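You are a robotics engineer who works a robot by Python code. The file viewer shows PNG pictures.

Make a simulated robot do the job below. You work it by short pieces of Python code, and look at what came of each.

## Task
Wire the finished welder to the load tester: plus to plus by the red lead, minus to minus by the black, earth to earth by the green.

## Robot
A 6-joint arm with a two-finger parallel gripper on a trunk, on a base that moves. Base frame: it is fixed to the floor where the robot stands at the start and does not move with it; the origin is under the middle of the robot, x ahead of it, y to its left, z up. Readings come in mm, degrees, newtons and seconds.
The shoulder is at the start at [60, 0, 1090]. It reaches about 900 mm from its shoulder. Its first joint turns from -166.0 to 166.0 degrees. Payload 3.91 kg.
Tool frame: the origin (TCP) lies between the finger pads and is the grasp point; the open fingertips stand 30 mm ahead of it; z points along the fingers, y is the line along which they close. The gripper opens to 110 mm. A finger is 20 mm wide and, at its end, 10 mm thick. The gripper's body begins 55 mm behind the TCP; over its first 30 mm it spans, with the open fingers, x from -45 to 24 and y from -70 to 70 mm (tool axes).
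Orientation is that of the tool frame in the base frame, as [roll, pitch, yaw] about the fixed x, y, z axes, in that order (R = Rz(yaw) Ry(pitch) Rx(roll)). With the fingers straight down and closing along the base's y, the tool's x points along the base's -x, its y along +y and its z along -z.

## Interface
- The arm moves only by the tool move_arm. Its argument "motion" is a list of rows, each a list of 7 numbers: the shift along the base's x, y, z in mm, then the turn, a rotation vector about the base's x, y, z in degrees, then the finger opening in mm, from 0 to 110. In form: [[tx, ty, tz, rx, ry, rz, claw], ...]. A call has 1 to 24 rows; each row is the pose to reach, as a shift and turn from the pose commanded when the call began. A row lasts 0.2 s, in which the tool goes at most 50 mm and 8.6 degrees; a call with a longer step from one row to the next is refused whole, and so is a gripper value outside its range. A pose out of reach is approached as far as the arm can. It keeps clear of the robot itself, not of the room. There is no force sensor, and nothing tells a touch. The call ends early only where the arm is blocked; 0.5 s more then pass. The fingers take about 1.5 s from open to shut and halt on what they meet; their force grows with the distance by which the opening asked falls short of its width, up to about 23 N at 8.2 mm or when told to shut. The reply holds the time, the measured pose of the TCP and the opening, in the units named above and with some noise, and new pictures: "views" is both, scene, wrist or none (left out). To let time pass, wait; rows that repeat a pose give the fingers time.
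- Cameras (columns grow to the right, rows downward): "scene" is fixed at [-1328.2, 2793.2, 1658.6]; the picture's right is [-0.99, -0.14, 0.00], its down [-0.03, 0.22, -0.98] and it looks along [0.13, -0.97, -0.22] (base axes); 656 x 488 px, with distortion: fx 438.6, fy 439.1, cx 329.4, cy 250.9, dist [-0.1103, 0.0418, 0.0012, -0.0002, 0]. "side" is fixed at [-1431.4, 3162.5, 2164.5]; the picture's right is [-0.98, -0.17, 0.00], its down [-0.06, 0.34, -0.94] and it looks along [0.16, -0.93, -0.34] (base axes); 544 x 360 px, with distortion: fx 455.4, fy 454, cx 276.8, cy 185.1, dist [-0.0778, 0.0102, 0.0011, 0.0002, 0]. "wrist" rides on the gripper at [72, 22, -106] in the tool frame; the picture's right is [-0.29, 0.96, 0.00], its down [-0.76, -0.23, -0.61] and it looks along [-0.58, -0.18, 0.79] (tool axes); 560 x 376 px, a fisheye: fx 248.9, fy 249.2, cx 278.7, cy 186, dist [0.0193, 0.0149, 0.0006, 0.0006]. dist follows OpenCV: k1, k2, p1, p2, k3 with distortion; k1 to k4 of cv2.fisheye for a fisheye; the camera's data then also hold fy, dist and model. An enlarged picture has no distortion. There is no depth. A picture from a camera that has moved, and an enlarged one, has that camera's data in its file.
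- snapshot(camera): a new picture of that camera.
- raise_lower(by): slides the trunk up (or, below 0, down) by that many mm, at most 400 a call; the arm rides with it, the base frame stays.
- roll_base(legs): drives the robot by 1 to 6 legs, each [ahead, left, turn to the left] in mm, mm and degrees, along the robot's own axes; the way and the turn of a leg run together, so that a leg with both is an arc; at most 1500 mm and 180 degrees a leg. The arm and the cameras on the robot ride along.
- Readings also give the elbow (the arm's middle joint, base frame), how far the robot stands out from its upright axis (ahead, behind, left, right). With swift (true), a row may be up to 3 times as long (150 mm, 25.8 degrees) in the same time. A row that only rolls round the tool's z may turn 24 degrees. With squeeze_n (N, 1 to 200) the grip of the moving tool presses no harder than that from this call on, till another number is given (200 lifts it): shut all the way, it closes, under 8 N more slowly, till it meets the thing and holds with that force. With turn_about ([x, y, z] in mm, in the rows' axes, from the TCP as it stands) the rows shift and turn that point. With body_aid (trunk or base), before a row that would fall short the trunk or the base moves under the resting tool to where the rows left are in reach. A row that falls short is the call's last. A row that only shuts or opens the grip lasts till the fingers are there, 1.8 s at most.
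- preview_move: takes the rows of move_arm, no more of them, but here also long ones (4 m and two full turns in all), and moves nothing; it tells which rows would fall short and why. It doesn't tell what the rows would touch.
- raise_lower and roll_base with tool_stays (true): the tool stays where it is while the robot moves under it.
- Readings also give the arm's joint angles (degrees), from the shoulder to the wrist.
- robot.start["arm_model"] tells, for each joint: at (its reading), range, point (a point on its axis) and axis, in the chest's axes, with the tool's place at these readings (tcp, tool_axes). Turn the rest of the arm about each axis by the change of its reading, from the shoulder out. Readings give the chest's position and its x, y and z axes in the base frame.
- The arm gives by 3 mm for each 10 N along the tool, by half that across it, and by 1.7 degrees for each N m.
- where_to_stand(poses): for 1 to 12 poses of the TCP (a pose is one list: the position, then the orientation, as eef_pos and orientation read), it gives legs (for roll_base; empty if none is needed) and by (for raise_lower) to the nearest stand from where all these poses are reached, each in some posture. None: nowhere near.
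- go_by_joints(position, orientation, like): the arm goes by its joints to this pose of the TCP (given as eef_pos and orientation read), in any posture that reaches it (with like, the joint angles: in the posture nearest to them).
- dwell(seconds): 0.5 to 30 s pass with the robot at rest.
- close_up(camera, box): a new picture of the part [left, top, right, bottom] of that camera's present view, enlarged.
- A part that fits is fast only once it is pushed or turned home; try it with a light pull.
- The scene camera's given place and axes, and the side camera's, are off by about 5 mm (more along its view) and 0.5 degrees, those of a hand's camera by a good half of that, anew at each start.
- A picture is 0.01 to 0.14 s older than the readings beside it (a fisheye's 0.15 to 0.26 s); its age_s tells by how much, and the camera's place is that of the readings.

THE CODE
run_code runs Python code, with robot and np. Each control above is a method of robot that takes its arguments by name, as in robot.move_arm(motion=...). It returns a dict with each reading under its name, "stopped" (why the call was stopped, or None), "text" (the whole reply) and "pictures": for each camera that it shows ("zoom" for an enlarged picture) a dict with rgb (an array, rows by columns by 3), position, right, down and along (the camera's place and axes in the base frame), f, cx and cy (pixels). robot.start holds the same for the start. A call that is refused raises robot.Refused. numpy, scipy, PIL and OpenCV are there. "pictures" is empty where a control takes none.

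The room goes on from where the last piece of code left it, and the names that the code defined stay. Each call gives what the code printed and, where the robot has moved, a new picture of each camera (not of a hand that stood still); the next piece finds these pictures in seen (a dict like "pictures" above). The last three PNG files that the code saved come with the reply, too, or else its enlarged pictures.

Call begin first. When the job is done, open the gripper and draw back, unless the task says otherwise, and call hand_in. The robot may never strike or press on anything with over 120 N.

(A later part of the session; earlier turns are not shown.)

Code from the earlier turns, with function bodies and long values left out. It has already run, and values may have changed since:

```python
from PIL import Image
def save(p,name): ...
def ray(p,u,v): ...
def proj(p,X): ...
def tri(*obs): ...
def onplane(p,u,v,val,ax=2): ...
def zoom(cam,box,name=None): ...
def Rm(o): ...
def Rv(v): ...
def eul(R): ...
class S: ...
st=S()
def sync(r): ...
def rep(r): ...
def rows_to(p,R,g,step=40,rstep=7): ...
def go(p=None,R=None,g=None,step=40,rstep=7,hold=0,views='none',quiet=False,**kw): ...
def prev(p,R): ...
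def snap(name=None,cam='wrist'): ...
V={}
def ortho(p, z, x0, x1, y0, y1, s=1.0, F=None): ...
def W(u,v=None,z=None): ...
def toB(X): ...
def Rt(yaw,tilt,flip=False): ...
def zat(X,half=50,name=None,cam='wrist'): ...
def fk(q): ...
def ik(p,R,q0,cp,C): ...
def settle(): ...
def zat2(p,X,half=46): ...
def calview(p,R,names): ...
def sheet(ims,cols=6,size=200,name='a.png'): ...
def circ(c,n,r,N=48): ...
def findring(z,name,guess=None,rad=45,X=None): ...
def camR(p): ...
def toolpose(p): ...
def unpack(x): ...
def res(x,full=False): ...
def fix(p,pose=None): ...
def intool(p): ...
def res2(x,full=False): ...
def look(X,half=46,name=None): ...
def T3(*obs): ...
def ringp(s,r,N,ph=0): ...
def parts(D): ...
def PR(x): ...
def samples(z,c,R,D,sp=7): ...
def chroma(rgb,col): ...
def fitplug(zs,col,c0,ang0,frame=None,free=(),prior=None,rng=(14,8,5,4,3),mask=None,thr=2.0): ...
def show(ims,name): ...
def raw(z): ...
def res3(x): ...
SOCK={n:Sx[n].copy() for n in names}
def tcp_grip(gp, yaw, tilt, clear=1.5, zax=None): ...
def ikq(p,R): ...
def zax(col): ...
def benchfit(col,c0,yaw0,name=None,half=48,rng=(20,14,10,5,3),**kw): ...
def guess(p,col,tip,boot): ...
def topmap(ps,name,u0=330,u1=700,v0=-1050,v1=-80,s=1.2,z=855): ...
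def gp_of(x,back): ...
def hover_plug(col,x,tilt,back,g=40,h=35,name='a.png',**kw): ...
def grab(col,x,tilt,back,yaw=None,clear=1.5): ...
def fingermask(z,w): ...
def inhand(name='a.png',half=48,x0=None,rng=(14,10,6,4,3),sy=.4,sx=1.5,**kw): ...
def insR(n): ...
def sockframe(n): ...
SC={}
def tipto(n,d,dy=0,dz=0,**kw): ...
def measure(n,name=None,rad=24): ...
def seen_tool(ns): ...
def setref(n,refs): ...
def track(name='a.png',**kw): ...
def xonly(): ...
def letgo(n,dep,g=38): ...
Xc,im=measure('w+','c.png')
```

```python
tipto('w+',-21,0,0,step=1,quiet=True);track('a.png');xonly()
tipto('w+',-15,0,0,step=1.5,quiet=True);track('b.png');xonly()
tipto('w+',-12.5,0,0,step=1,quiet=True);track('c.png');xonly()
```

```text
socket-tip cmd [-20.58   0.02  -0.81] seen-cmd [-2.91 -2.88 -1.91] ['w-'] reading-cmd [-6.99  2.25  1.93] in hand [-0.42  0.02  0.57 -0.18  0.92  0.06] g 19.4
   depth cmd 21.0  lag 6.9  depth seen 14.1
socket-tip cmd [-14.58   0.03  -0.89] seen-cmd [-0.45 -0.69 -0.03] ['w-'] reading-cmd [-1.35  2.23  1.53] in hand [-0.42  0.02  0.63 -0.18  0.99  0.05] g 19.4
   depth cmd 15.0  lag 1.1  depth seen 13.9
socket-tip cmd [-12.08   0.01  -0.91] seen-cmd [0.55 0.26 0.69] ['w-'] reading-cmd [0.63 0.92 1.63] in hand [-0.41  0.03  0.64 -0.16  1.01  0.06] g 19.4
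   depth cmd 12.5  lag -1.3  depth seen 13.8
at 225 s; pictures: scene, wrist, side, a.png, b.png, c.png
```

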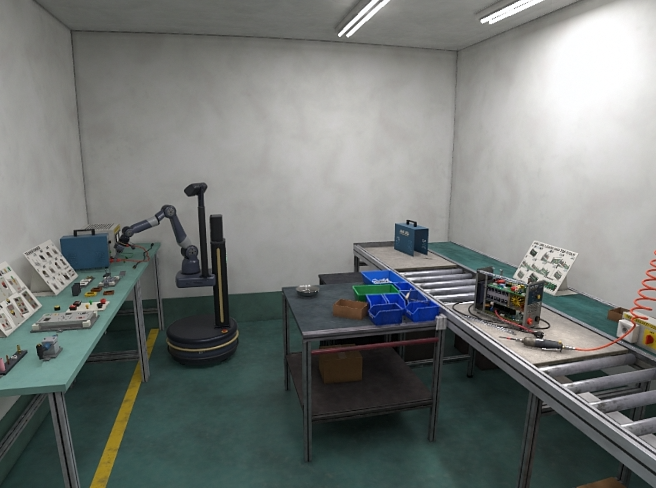

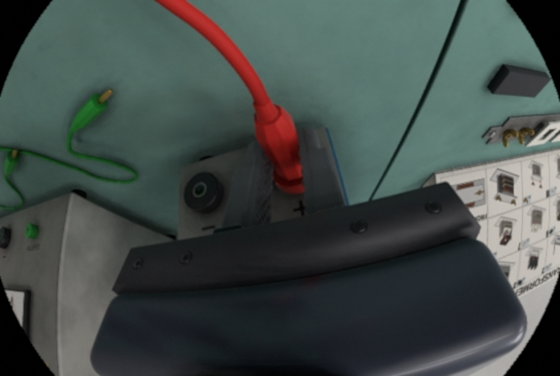

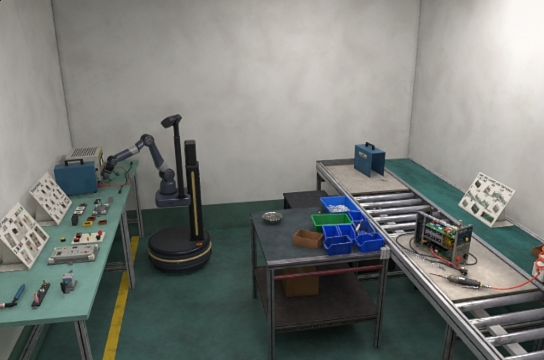

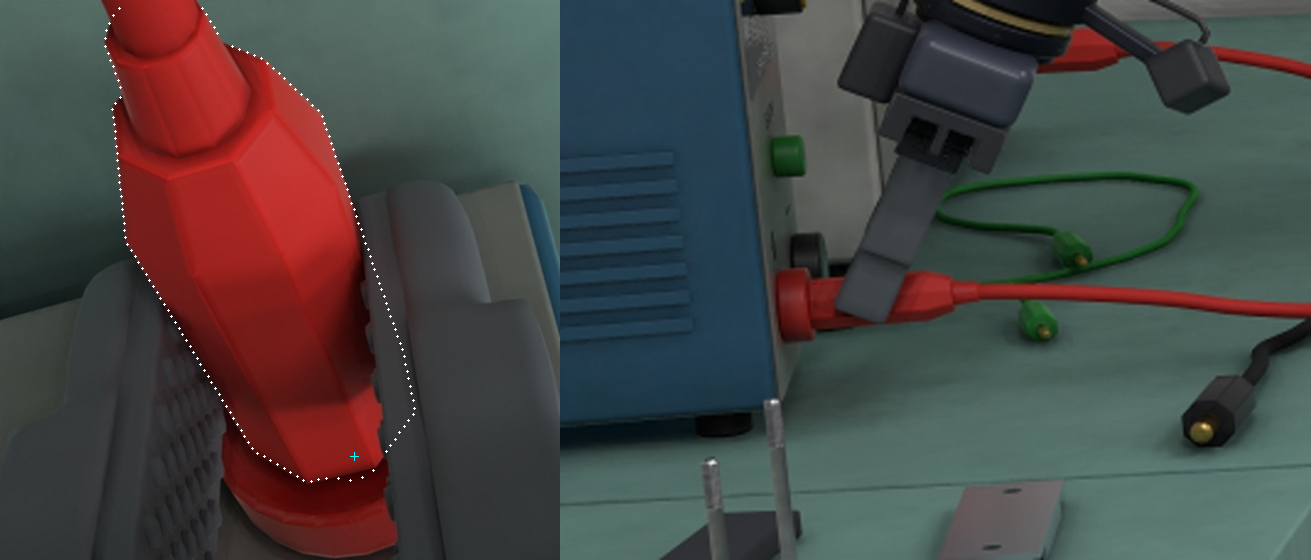

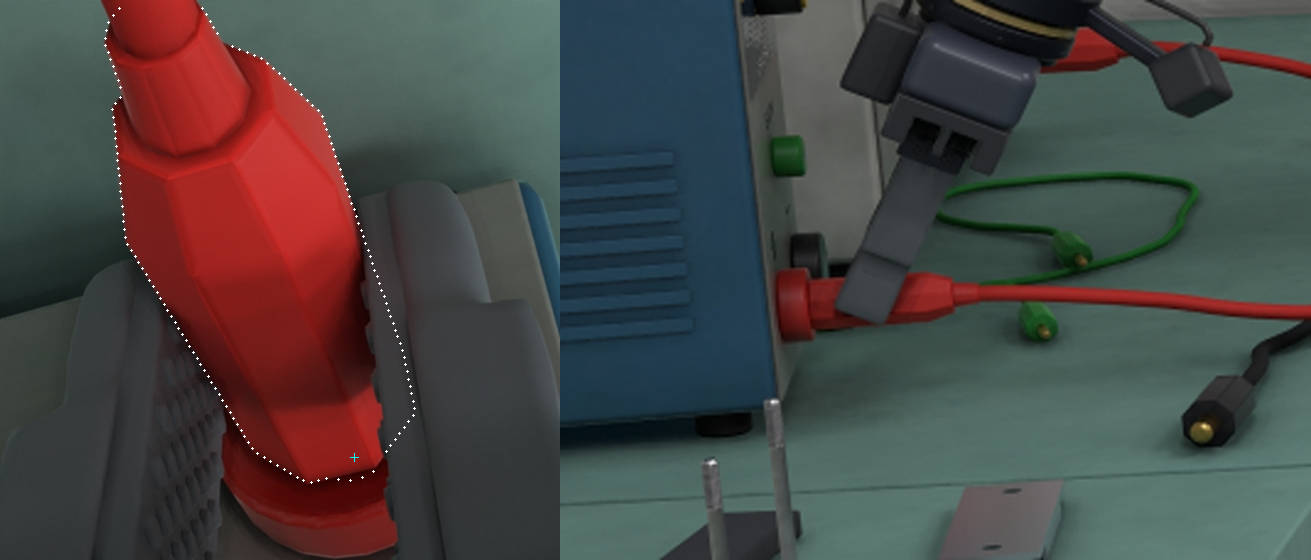

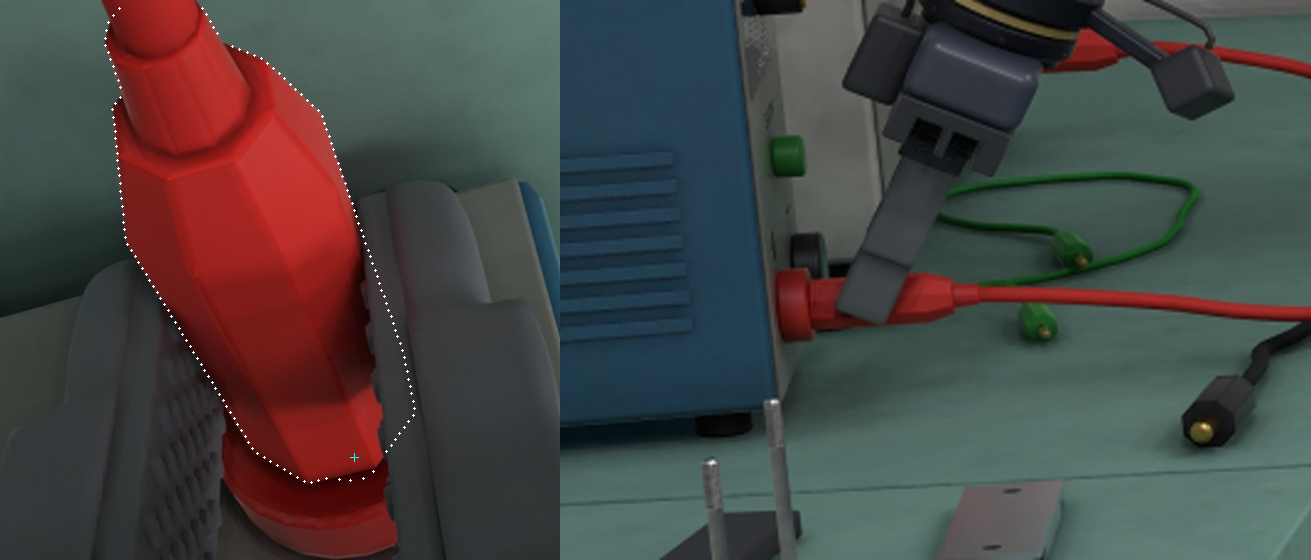

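```python
letgo('w+',14.2)
settle();zat(SOCK['w+']+W(-35,0,15),16,'a.png','scene')
go(W(430,-350,1130),Rt(0,0),g=110);settle()
m1=fix(snap())
go(W(430,-600,1130),Rt(0,0),g=110);settle()
m2=fix(snap())
topmap([m1,m2],'b.png',u0=280)
zoom('side',[85,145,145,200],'c.png')
```

```text
t 229.4 pos [585.3, -20.8, 999.6] ori [-180.0, 27.9, -150.4] err [-0.04  1.26  0.62] [-0.12  0.21  0.31] g 38.5 J [-28.4, 21.3, 0.0, 73.9, -10.6, 58.8, 23.0] stopped None
t 231.6 pos [528.0, -171.2, 1130.1] ori [180.0, 0.0, -158.6] err [ 0.23 -1.31  0.1 ] [ 0.  -0.   0.1] g 109.6 J [-15.5, 13.9, 0.0, 56.7, 0.1, 109.4, 15.1] stopped None
t 234.6 pos [618.7, -402.1, 1131.0] ori [179.8, -0.1, -158.5] err [0.12 0.72 1.  ] [0.15 0.17 0.2 ] g 109.6 J [21.3, 16.7, 0.0, 53.3, 0.1, 110.0, -21.9] stopped None
at 235 s; pictures: scene, wrist, side, a.png, b.png, c.png
```

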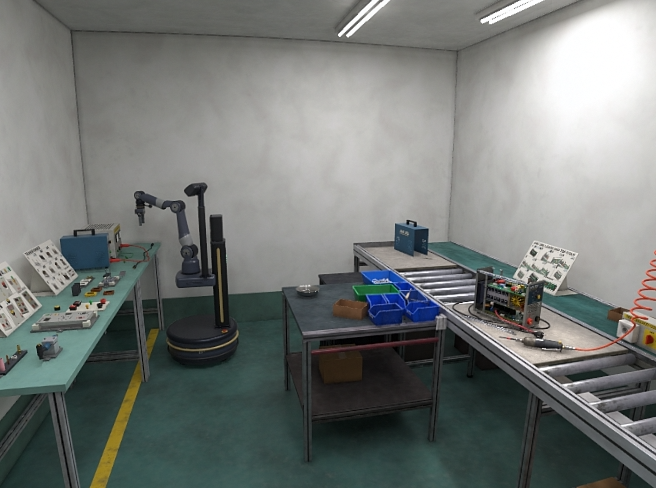

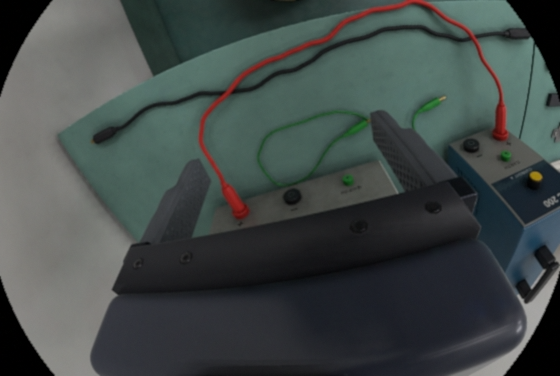

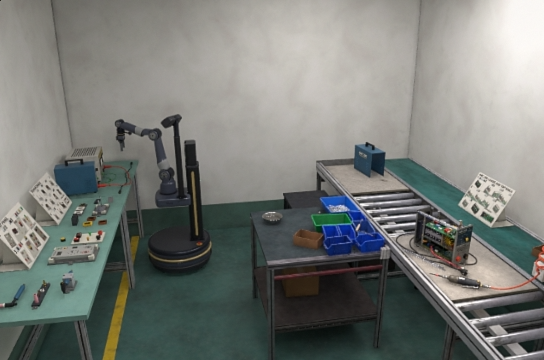

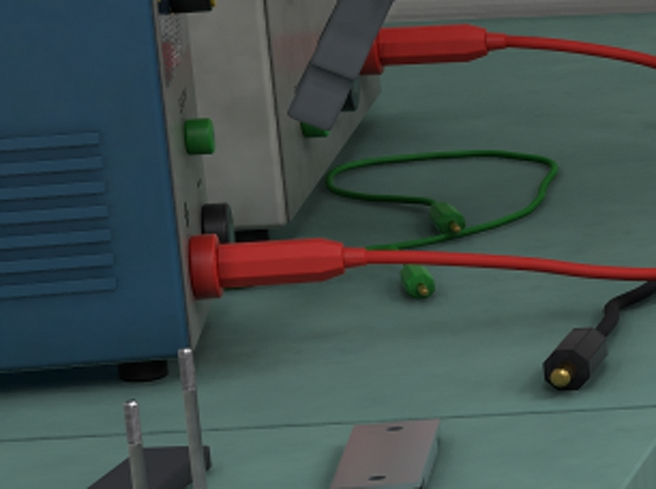

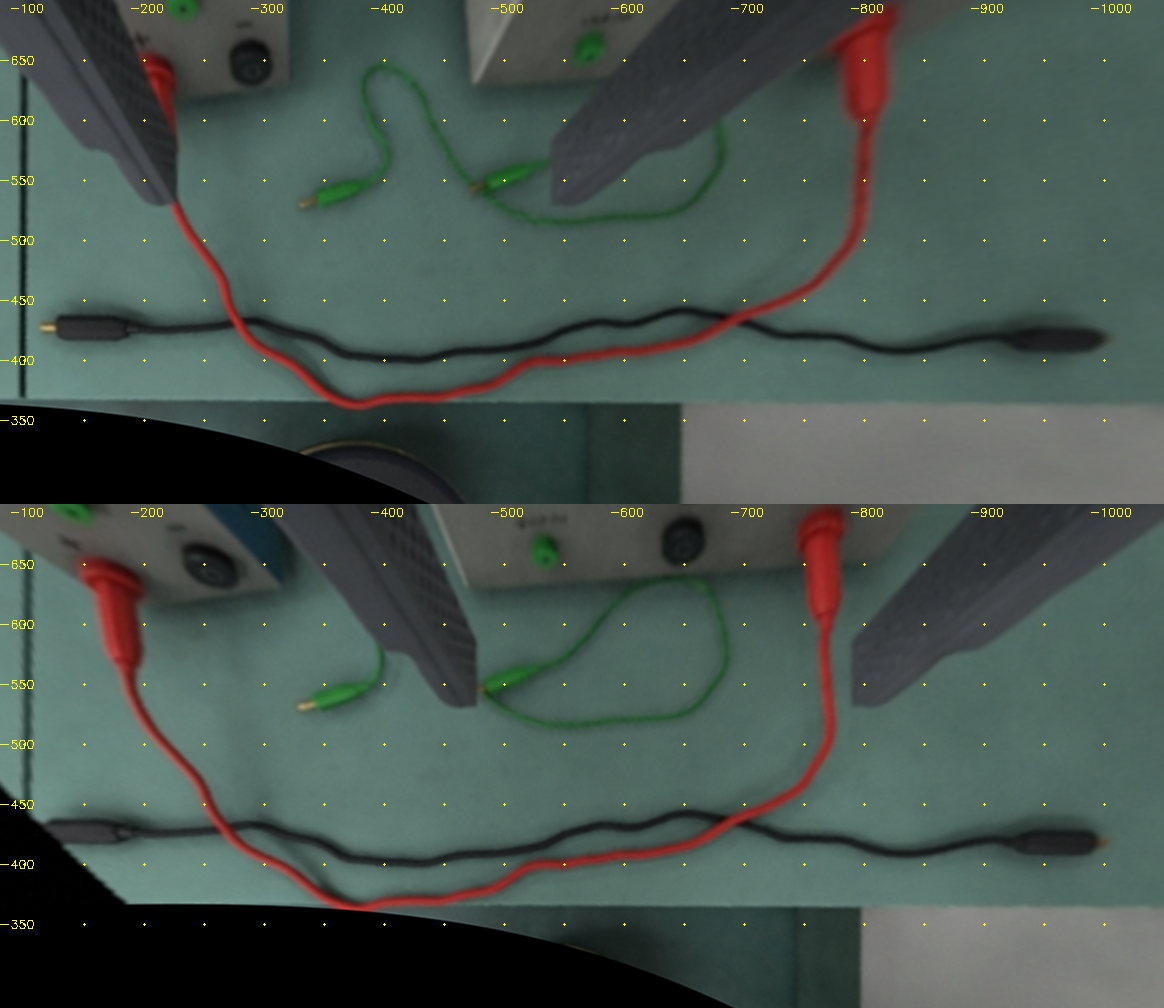

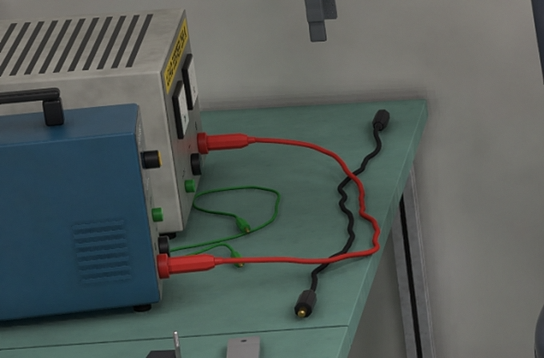

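```python
c0,y0=guess(V['n1k'],'k',(295,460),(211,95));print(c0,y0)
go(W(430,-300,1030),Rt(60,20),g=40,quiet=True)
o=hover_plug('k',np.r_[c0,860.6,y0,0,0],28,22,rng=(30,20,14,10,5,3))
```

```text
len 79.16907527966362
[ 428.  -135.9] 88.9229007390882
t 239.8 pos [458.1, 1.4, 918.3] ori [179.9, 27.5, -69.4] err [-1.38  3.34  0.02] [-0.5  -0.09  0.42] g 40.7 J [-27.6, 21.9, 0.0, 87.7, 28.4, 60.0, -74.4] stopped None
fit k [ 428.06 -134.76  860.63   89.39    0.17    0.57] sd [0.03 0.09 0.05 0.05 0.15 0.33] n 148 med 0.21
at 240 s; pictures: scene, wrist, side, a.png
```

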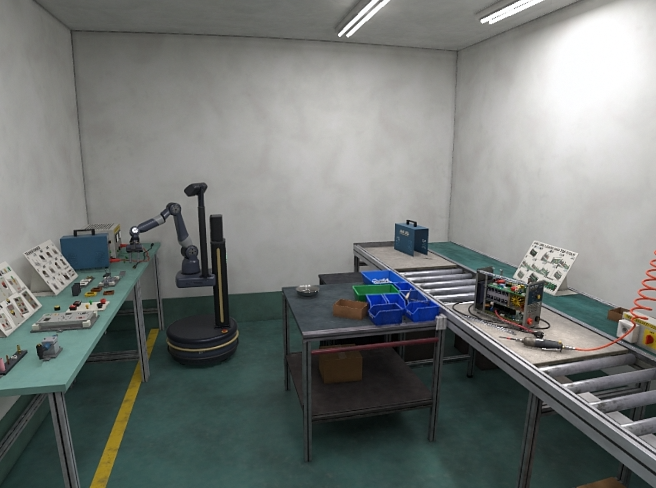

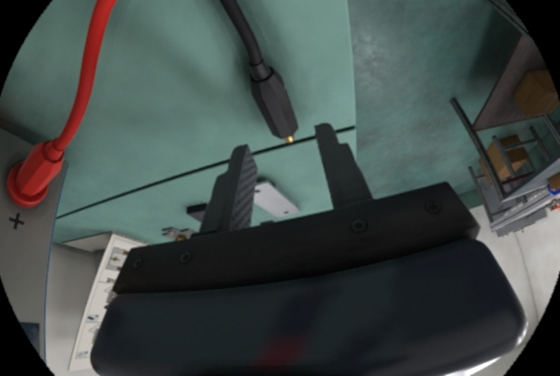

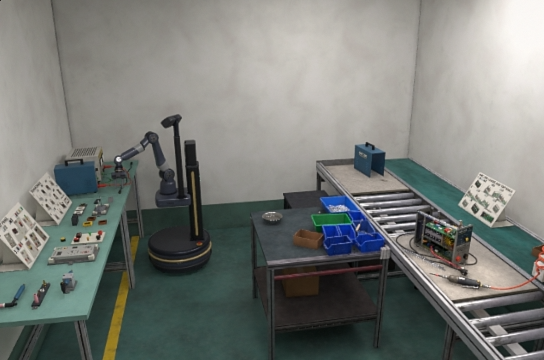

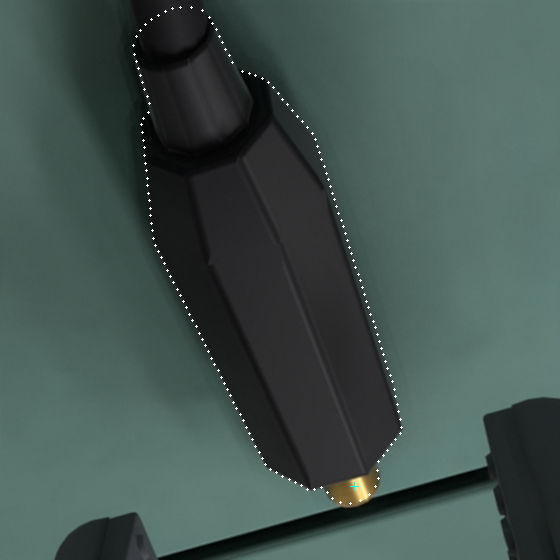

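```python
grab('k',o[0],28,22)
go(st.p+[0,0,12],step=6,quiet=True);settle();o=inhand('a.png')
print(ikq(W(310,-175,893),Rt(100,28)))
go(W(370,-165,893),Rt(97,28),step=8,quiet=True)
go(W(310,-172,890),Rt(102,28),step=8);settle()
zoom('side',[85,145,155,205],'c.png')
```

```text
t 242.1 pos [460.1, 0.8, 883.6] ori [180.0, 28.0, -69.1] err [0.73 1.55 0.32] [-0.    0.    0.21] g 40.7 J [-27.4, 24.5, 0.0, 90.6, 30.4, 55.3, -78.2] stopped None
t 243.1 pos [460.7, -0.2, 883.8] ori [179.9, 27.9, -69.1] err [1.33 0.55 0.52] [-0.12  0.05  0.25] g 19.5 J [-27.4, 24.6, 0.0, 90.6, 30.3, 55.3, -78.2] stopped None
expected in hand [ 32.81   0.   -22.63]
fit k [ 32.46   0.13 -22.84   0.04   0.98   1.44] sd [0.21 0.06 0.12 0.07 0.17 0.41] n 98 med 0.43
tip in H [ 47.76   0.14 -22.58]
(array([-34.,  11.,   0., 106.,  32.,  55., -83.]), np.float64(0.0))
t 248.5 pos [350.8, -47.5, 890.3] ori [-180.0, 27.8, -56.5] err [-0.5   0.14  0.3 ] [-0.17 -0.11  0.2 ] g 19.5 J [-34.8, 12.0, 0.0, 105.6, 31.8, 55.5, -84.7] stopped None
at 249 s; pictures: scene, wrist, side, a.png, c.png
```

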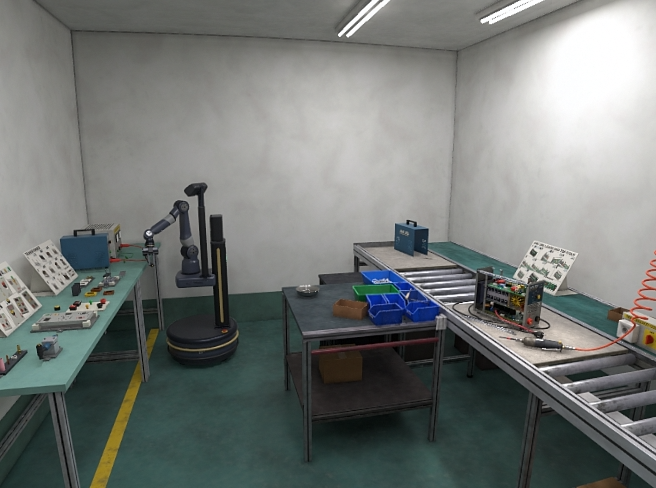

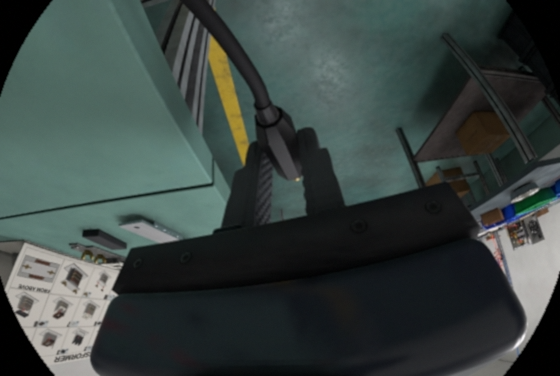

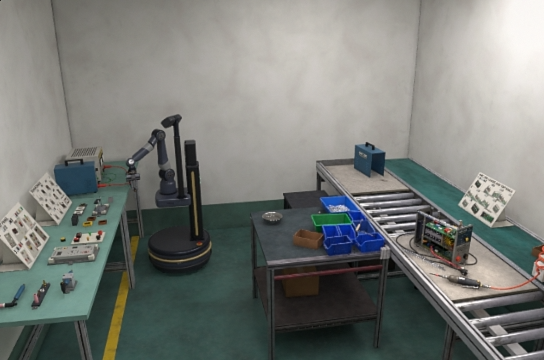

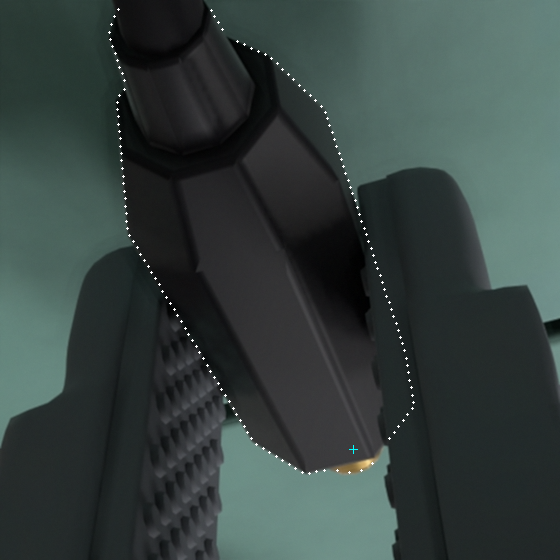

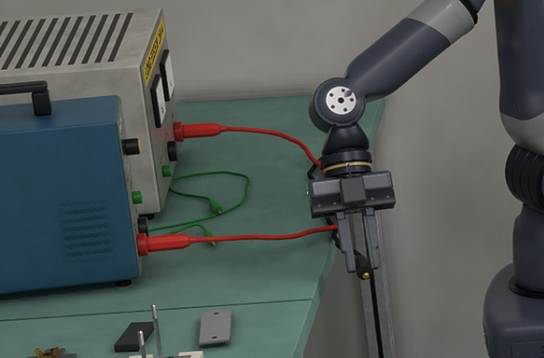

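```python
go(W(260,-200,885),Rt(108,28),step=8,quiet=True)
go(W(280,-210,940),Rt(80,28),step=8,quiet=True)
go(W(400,-230,960),Rt(40,28),step=10);settle()
zoom('side',[85,145,155,205],'c.png')
zoom('scene',[100,215,180,290],'b.png')
```

```text
t 256.4 pos [456.3, -67.0, 959.5] ori [179.9, 28.0, -118.2] err [ 0.08  1.99 -0.5 ] [0.04 0.08 0.55] g 19.5 J [-30.9, 4.2, 0.0, 100.7, 6.4, 47.7, -13.1] stopped None
at 257 s; pictures: scene, wrist, side, c.png, b.png
```

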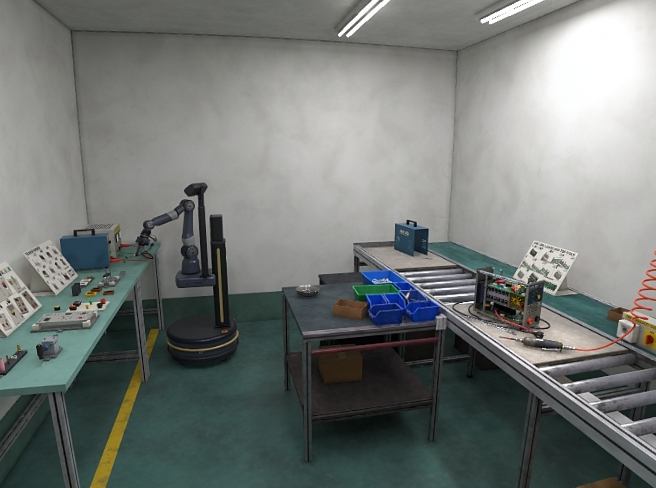

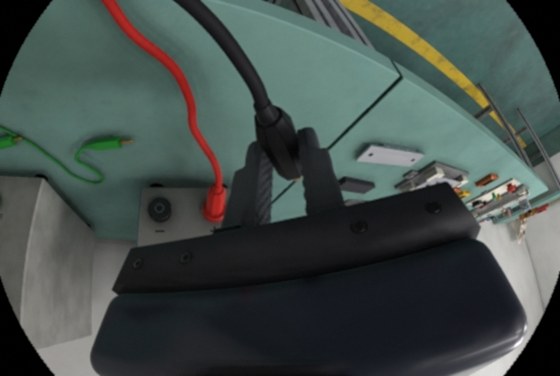

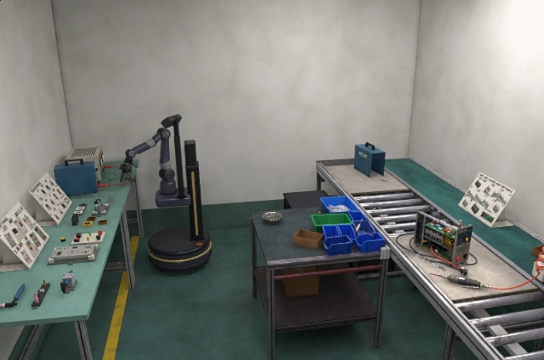

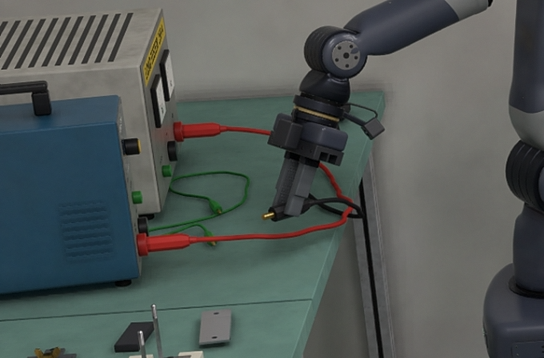

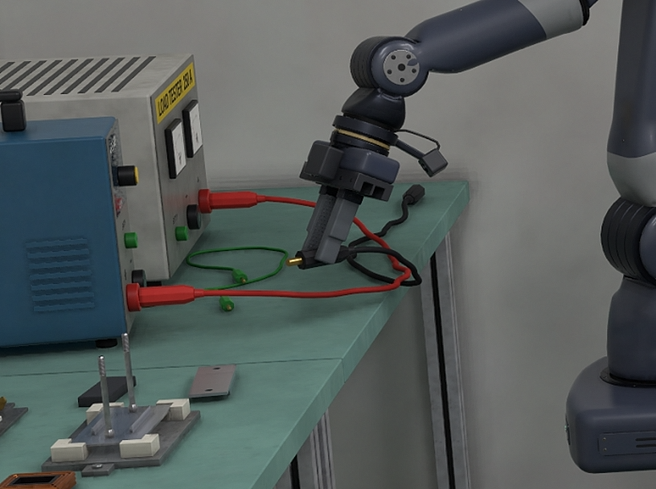

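```python
o=inhand('c.png',x0=st.x)
tipto('w-',45,6,30,step=10,quiet=True)
tipto('w-',35,6,0,step=8);settle()
o=inhand('a.png',x0=st.x)
im=setref('w-',['tE','t-']);Image.fromarray(im).save('b.png')
zoom('scene',[100,215,180,290],'c.png')
```

```text
fit k [ 31.99   0.3  -22.7    0.33   0.71   1.01] sd [0.21 0.06 0.12 0.07 0.19 0.38] n 105 med 0.34
tip in H [ 47.29   0.39 -22.51]
t 261.5 pos [603.7, -87.3, 921.8] ori [-180.0, 27.4, -150.2] err [ 1.52  0.8  -0.13] [ 0.06 -0.09  0.33] g 19.5 J [-20.3, 19.8, 0.0, 89.5, -7.4, 44.0, 15.5] stopped None
fit k [ 32.03   0.33 -22.97   0.45   0.45   0.92] sd [0.2  0.06 0.11 0.07 0.19 0.38] n 103 med 0.31
tip in H [ 47.33   0.45 -22.85]
w- q 74 r 5.37 by readings [ 0.   -1.15  0.51] by command [-0.34 -1.14 -0.59] socket-tip [34.62 -7.2  -0.25]
weak t- 11.358443939087033
at 262 s; pictures: scene, wrist, side, a.png, b.png, c.png
```

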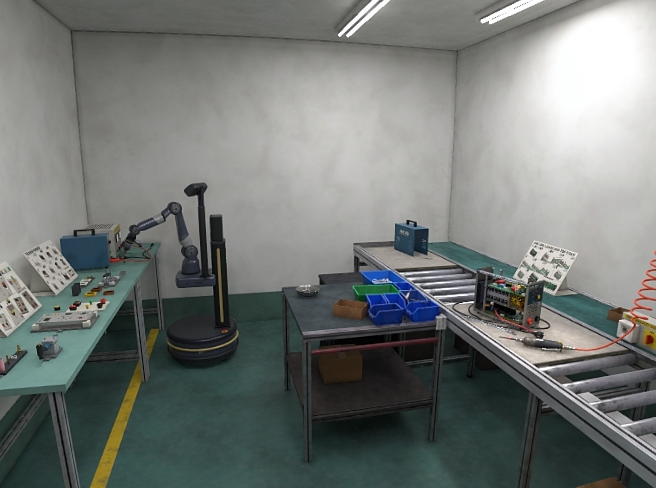

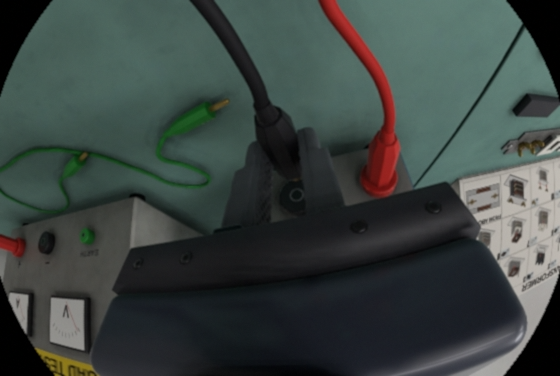

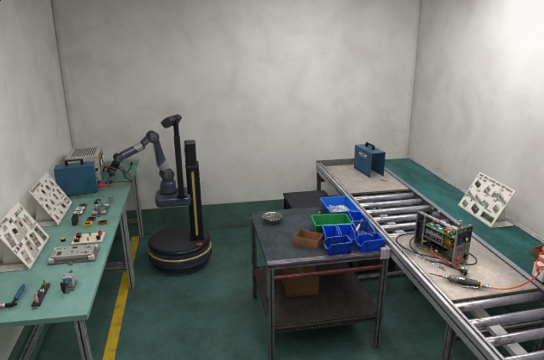

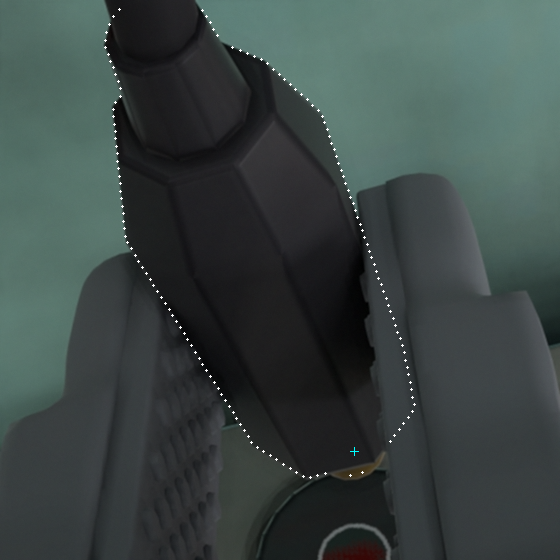

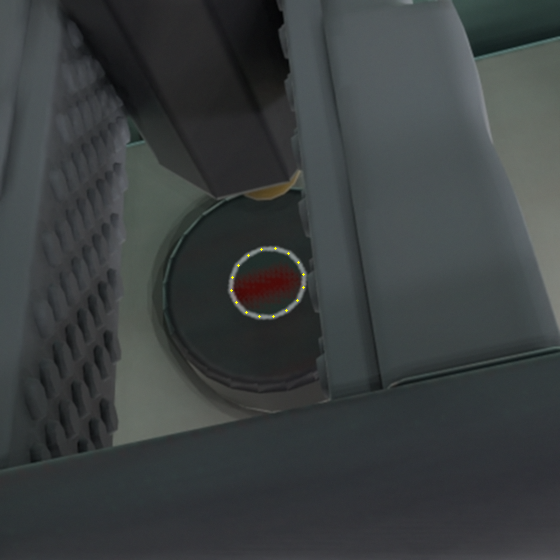

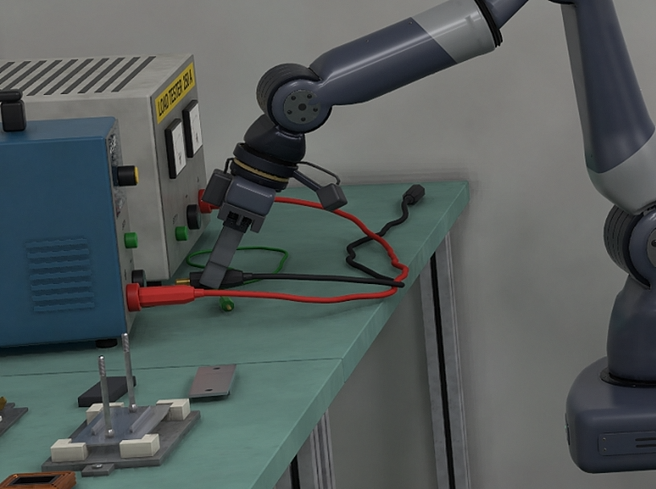

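```python
tipto('w-',18,1.5,0,step=6,quiet=True);settle();Xc,im=measure('w-','c.png');
SC['w-']=(SC['w-']+Xc)/2
tipto('w-',4,0,0,step=4,quiet=True);track('a.png');xonly()
tipto('w-',-6,0,0,step=1.5,quiet=True);track('b.png');xonly()
```

```text
w- q 47 r 5.33 by readings [-0.    0.22 -0.6 ] by command [ 0.63 -1.8  -0.91] socket-tip [18.98 -2.16 -0.32]
socket-tip cmd [4.   0.02 0.17] seen-cmd [ 0.52  0.48 -0.76] ['tE'] reading-cmd [ 1.43  0.85 -0.62] in hand [ 0.01 -0.01 -0.13 -0.01 -0.14 -0.08] g 19.5
   depth cmd -4.0  lag -0.6  depth seen -3.4
weak tE 28.500122448815603
socket-tip cmd [-6.22 -0.    0.22] seen-cmd [0. 0. 0.] [] reading-cmd [-0.46  2.54  1.58] in hand [ 0.23 -0.01 -0.22  0.04  0.02  0.03] g 19.5
weak tE 29.801017083965593
Traceback (most recent call last):
  File "code53", line 5, in <module>
    tipto('w-',-6,0,0,step=1.5,quiet=True);track('b.png');xonly()
                                                          ~~~~~^^
  File "code39", line 7, in xonly
    print('   depth cmd %.1f  lag %.1f  depth seen %.1f'%(dep,-b_/A_,dep+b_/A_))
                                                              ~~~^~~
ZeroDivisionError: division by zero
at 268 s; pictures: scene, wrist, side, c.png, a.png, b.png
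```

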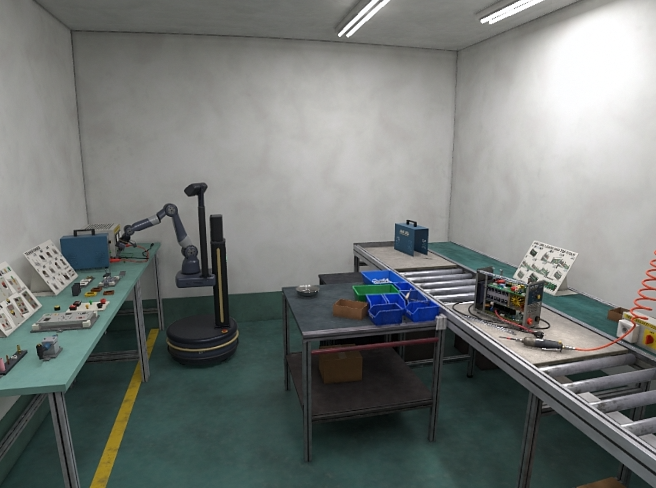

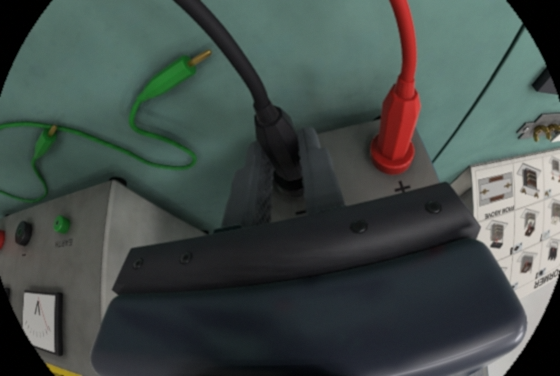

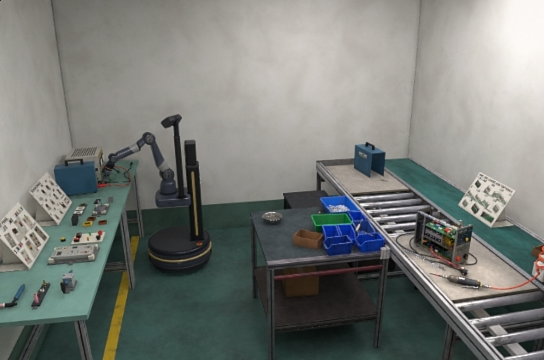

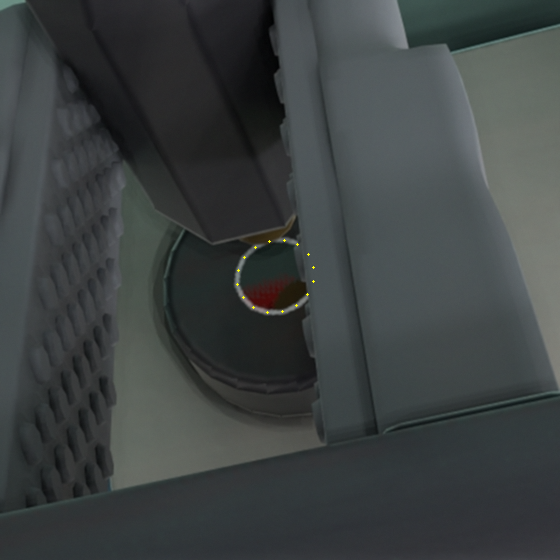

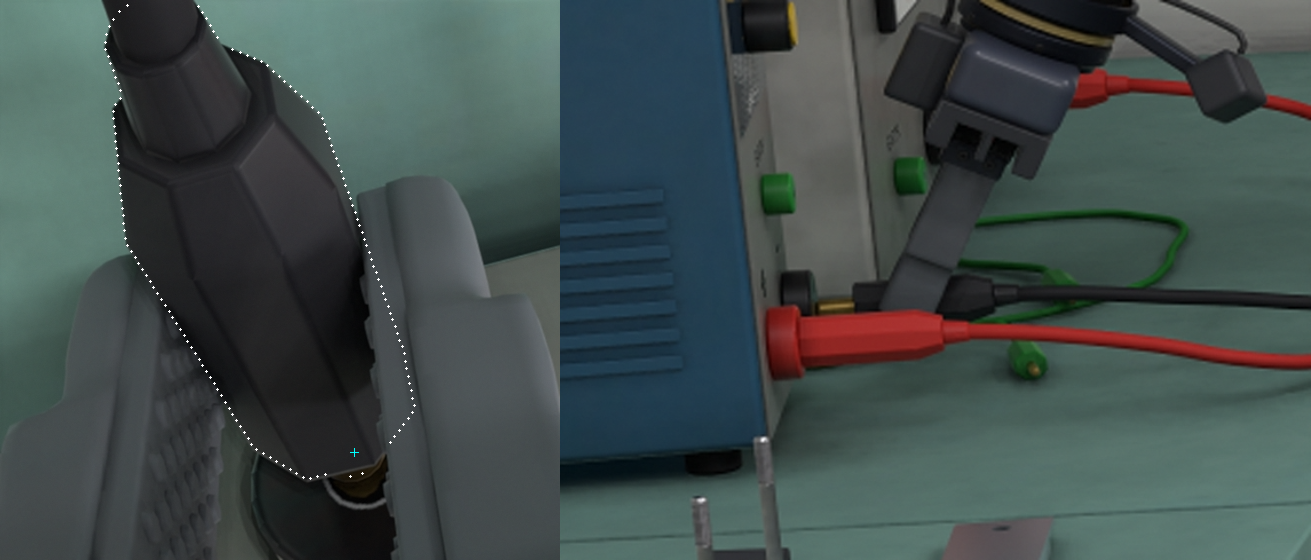

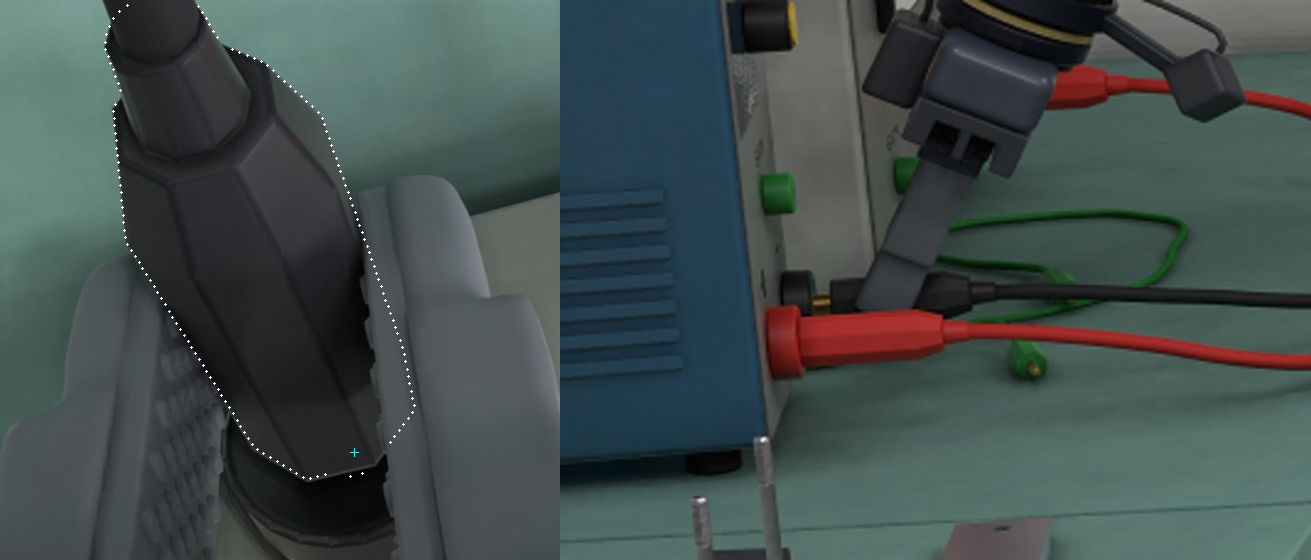

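```python
def seen_tool(ns):
    s=fix(snap());out={}
    for n in ns:
        z=zat2(s,SOCK[n],46)
        if z is None: continue
        z=fix(z);c,P,q,rr=findring(z,n,None,rad=24)
        if q<20: print('weak',n,q);continue
        out[n]=ray(intool(z),*c)
    return out
def xonly():
    n,RS=st.ref;F=sockframe(n);A_=1e-9;b_=0
    for m,(o_,d_) in seen_tool(list(RS)).items():
        o_=st.p+st.R@o_;d_=st.R@d_;M=np.eye(3)-np.outer(d_,d_);A_+=F[:,0]@M@F[:,0];b_+=F[:,0]@M@(RS[m]-o_)
    dep=(F.T@(st.p+st.R@st.tip-SC[n]))[0]
    print('   depth cmd %.1f  lag %.1f  depth seen %.1f'%(dep,-b_/A_,dep+b_/A_) if A_>1e-6 else 'no reference')
tipto('w-',-15,0,0,step=1.5,quiet=True);track('a.png');xonly()
tipto('w-',-19,0,0,step=1,quiet=True);track('b.png');xonly()
tipto('w-',-20.5,0,0,step=1,quiet=True);track('b.png');xonly()
tipto('w-',-12.3,0,0,step=1.5,quiet=True);track('c.png');xonly()
```

```text
socket-tip cmd [-15.3    0.01   0.09] seen-cmd [-3.56 -1.92  1.12] ['tE'] reading-cmd [-4.56  2.84  2.98] in hand [ 0.31 -0.02 -0.17  0.06  0.3   0.01] g 19.5
   depth cmd 15.0  lag 4.2  depth seen 10.8
socket-tip cmd [-19.26   0.09  -0.06] seen-cmd [-5.32 -2.61  0.95] ['tE'] reading-cmd [-6.46  1.87  3.28] in hand [ 0.27 -0.08 -0.11 -0.01  0.65  0.02] g 19.5
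   depth cmd 19.0  lag 6.3  depth seen 12.7
socket-tip cmd [-20.67   0.06  -0.55] seen-cmd [-6.42 -3.07  0.9 ] ['tE'] reading-cmd [-7.74  1.86  3.38] in hand [ 0.17 -0.06  0.23 -0.01  1.22  0.08] g 19.5
   depth cmd 20.5  lag 7.5  depth seen 13.0
socket-tip cmd [-12.49   0.16  -0.28] seen-cmd [ 0.19 -0.2   0.94] ['tE'] reading-cmd [1.   2.59 1.28] in hand [ 0.19 -0.14  0.02 -0.08  1.   -0.07] g 19.5
   depth cmd 12.3  lag -0.2  depth seen 12.5
at 275 s; pictures: scene, wrist, side, a.png, b.png, c.png
```

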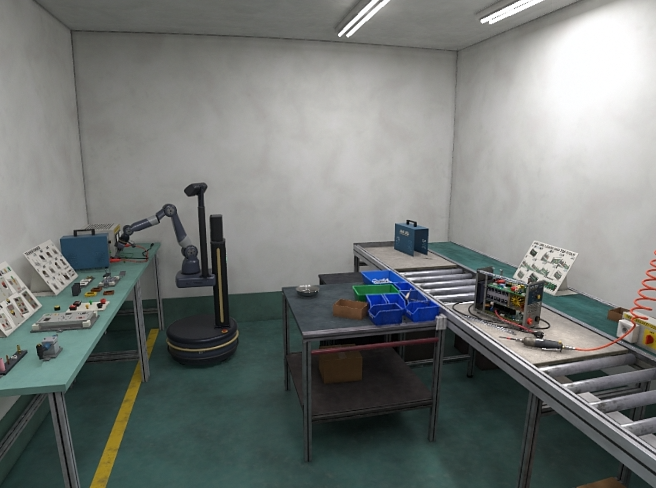

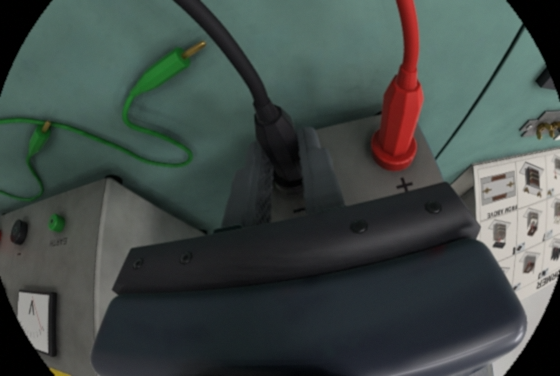

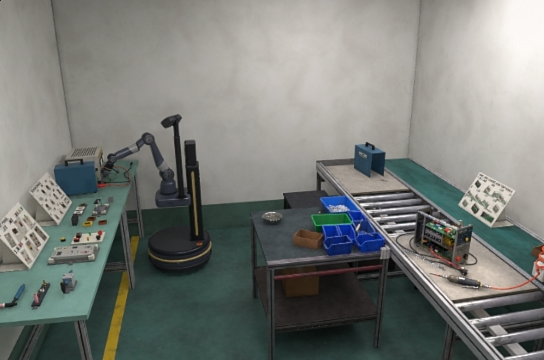

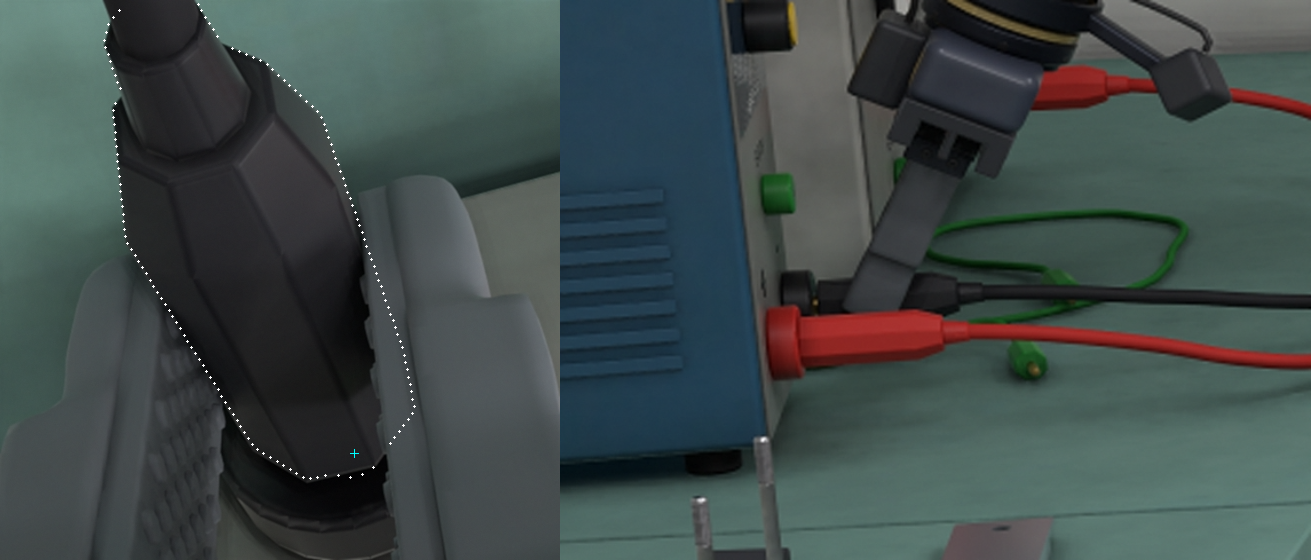

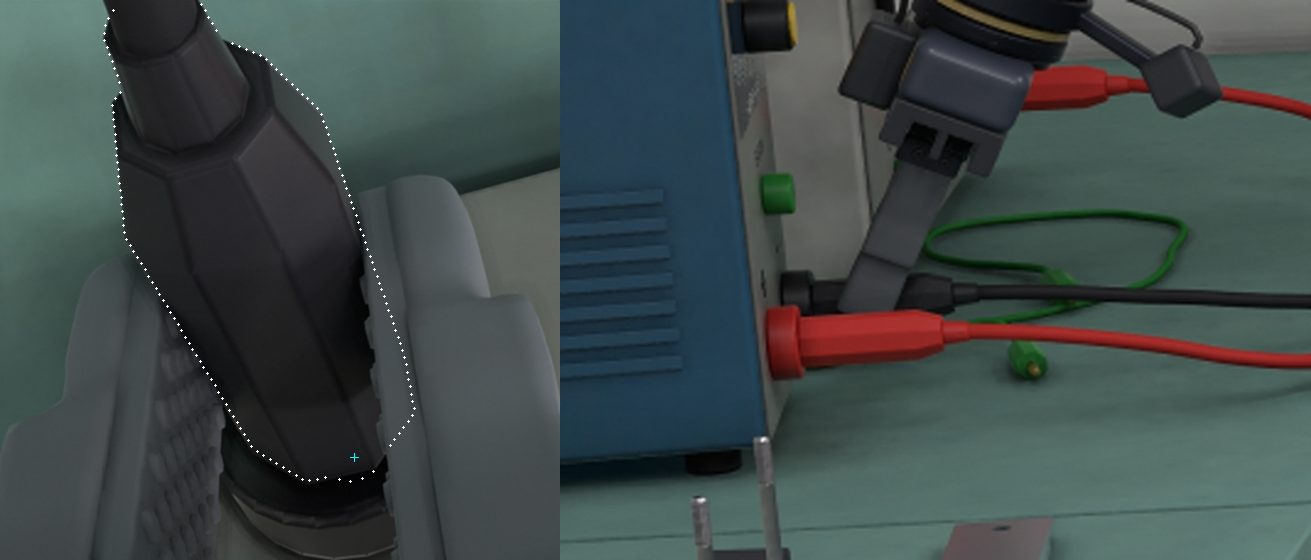

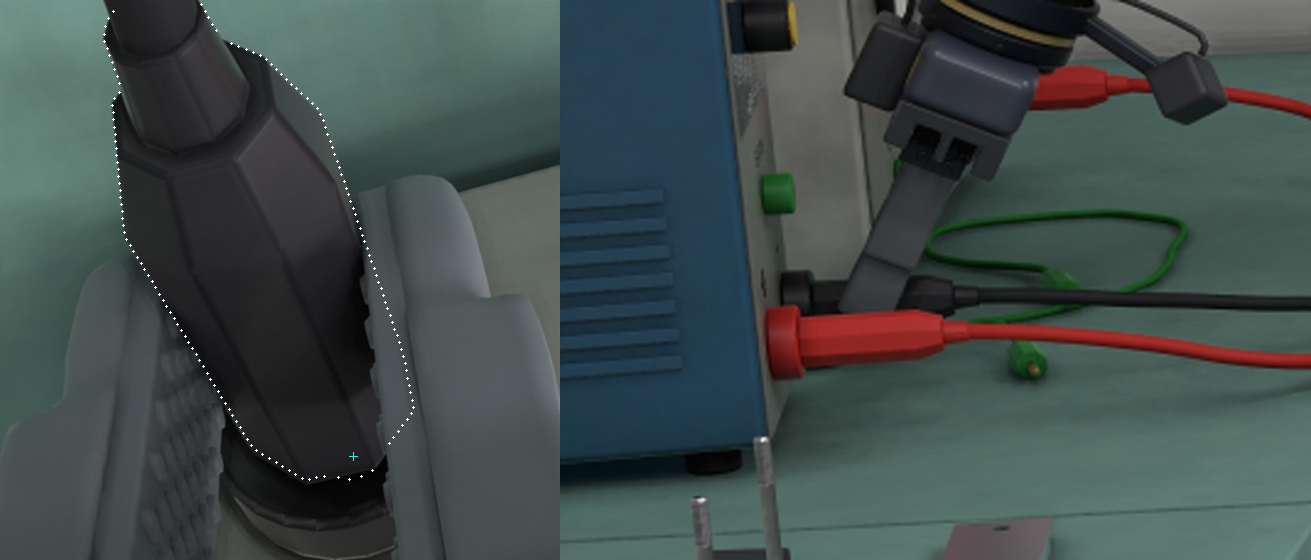

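```python
tipto('w-',-10.8,0,0,step=1,quiet=True);track('c.png');xonly()
letgo('w-',13.5)
go(W(540,-259,1060),Rt(8.5,0),g=110);settle()
V['top1']=look(W(590,-259,900),60,'a.png')
```

```text
socket-tip cmd [-10.99   0.12  -0.42] seen-cmd [1.6  0.45 0.84] ['tE'] reading-cmd [2.36 2.56 1.08] in hand [ 0.19 -0.1   0.12 -0.05  1.13 -0.04] g 19.5
   depth cmd 10.8  lag -1.9  depth seen 12.7
t 280.5 pos [621.9, -83.3, 999.0] ori [-179.9, 27.6, -150.4] err [0.14 1.88 0.05] [-0.05 -0.09  0.2 ] g 38.5 J [-18.9, 18.6, 0.0, 77.3, -5.6, 57.0, 12.0] stopped None
t 281.9 pos [597.9, -44.6, 1060.2] ori [179.9, -0.1, -149.8] err [0.7  0.55 0.2 ] [0.04 0.14 0.4 ] g 110.0 J [-22.1, 35.8, 0.0, 38.7, 0.2, 105.5, 12.9] stopped None
at 283 s; pictures: scene, wrist, side, c.png, a.png
```

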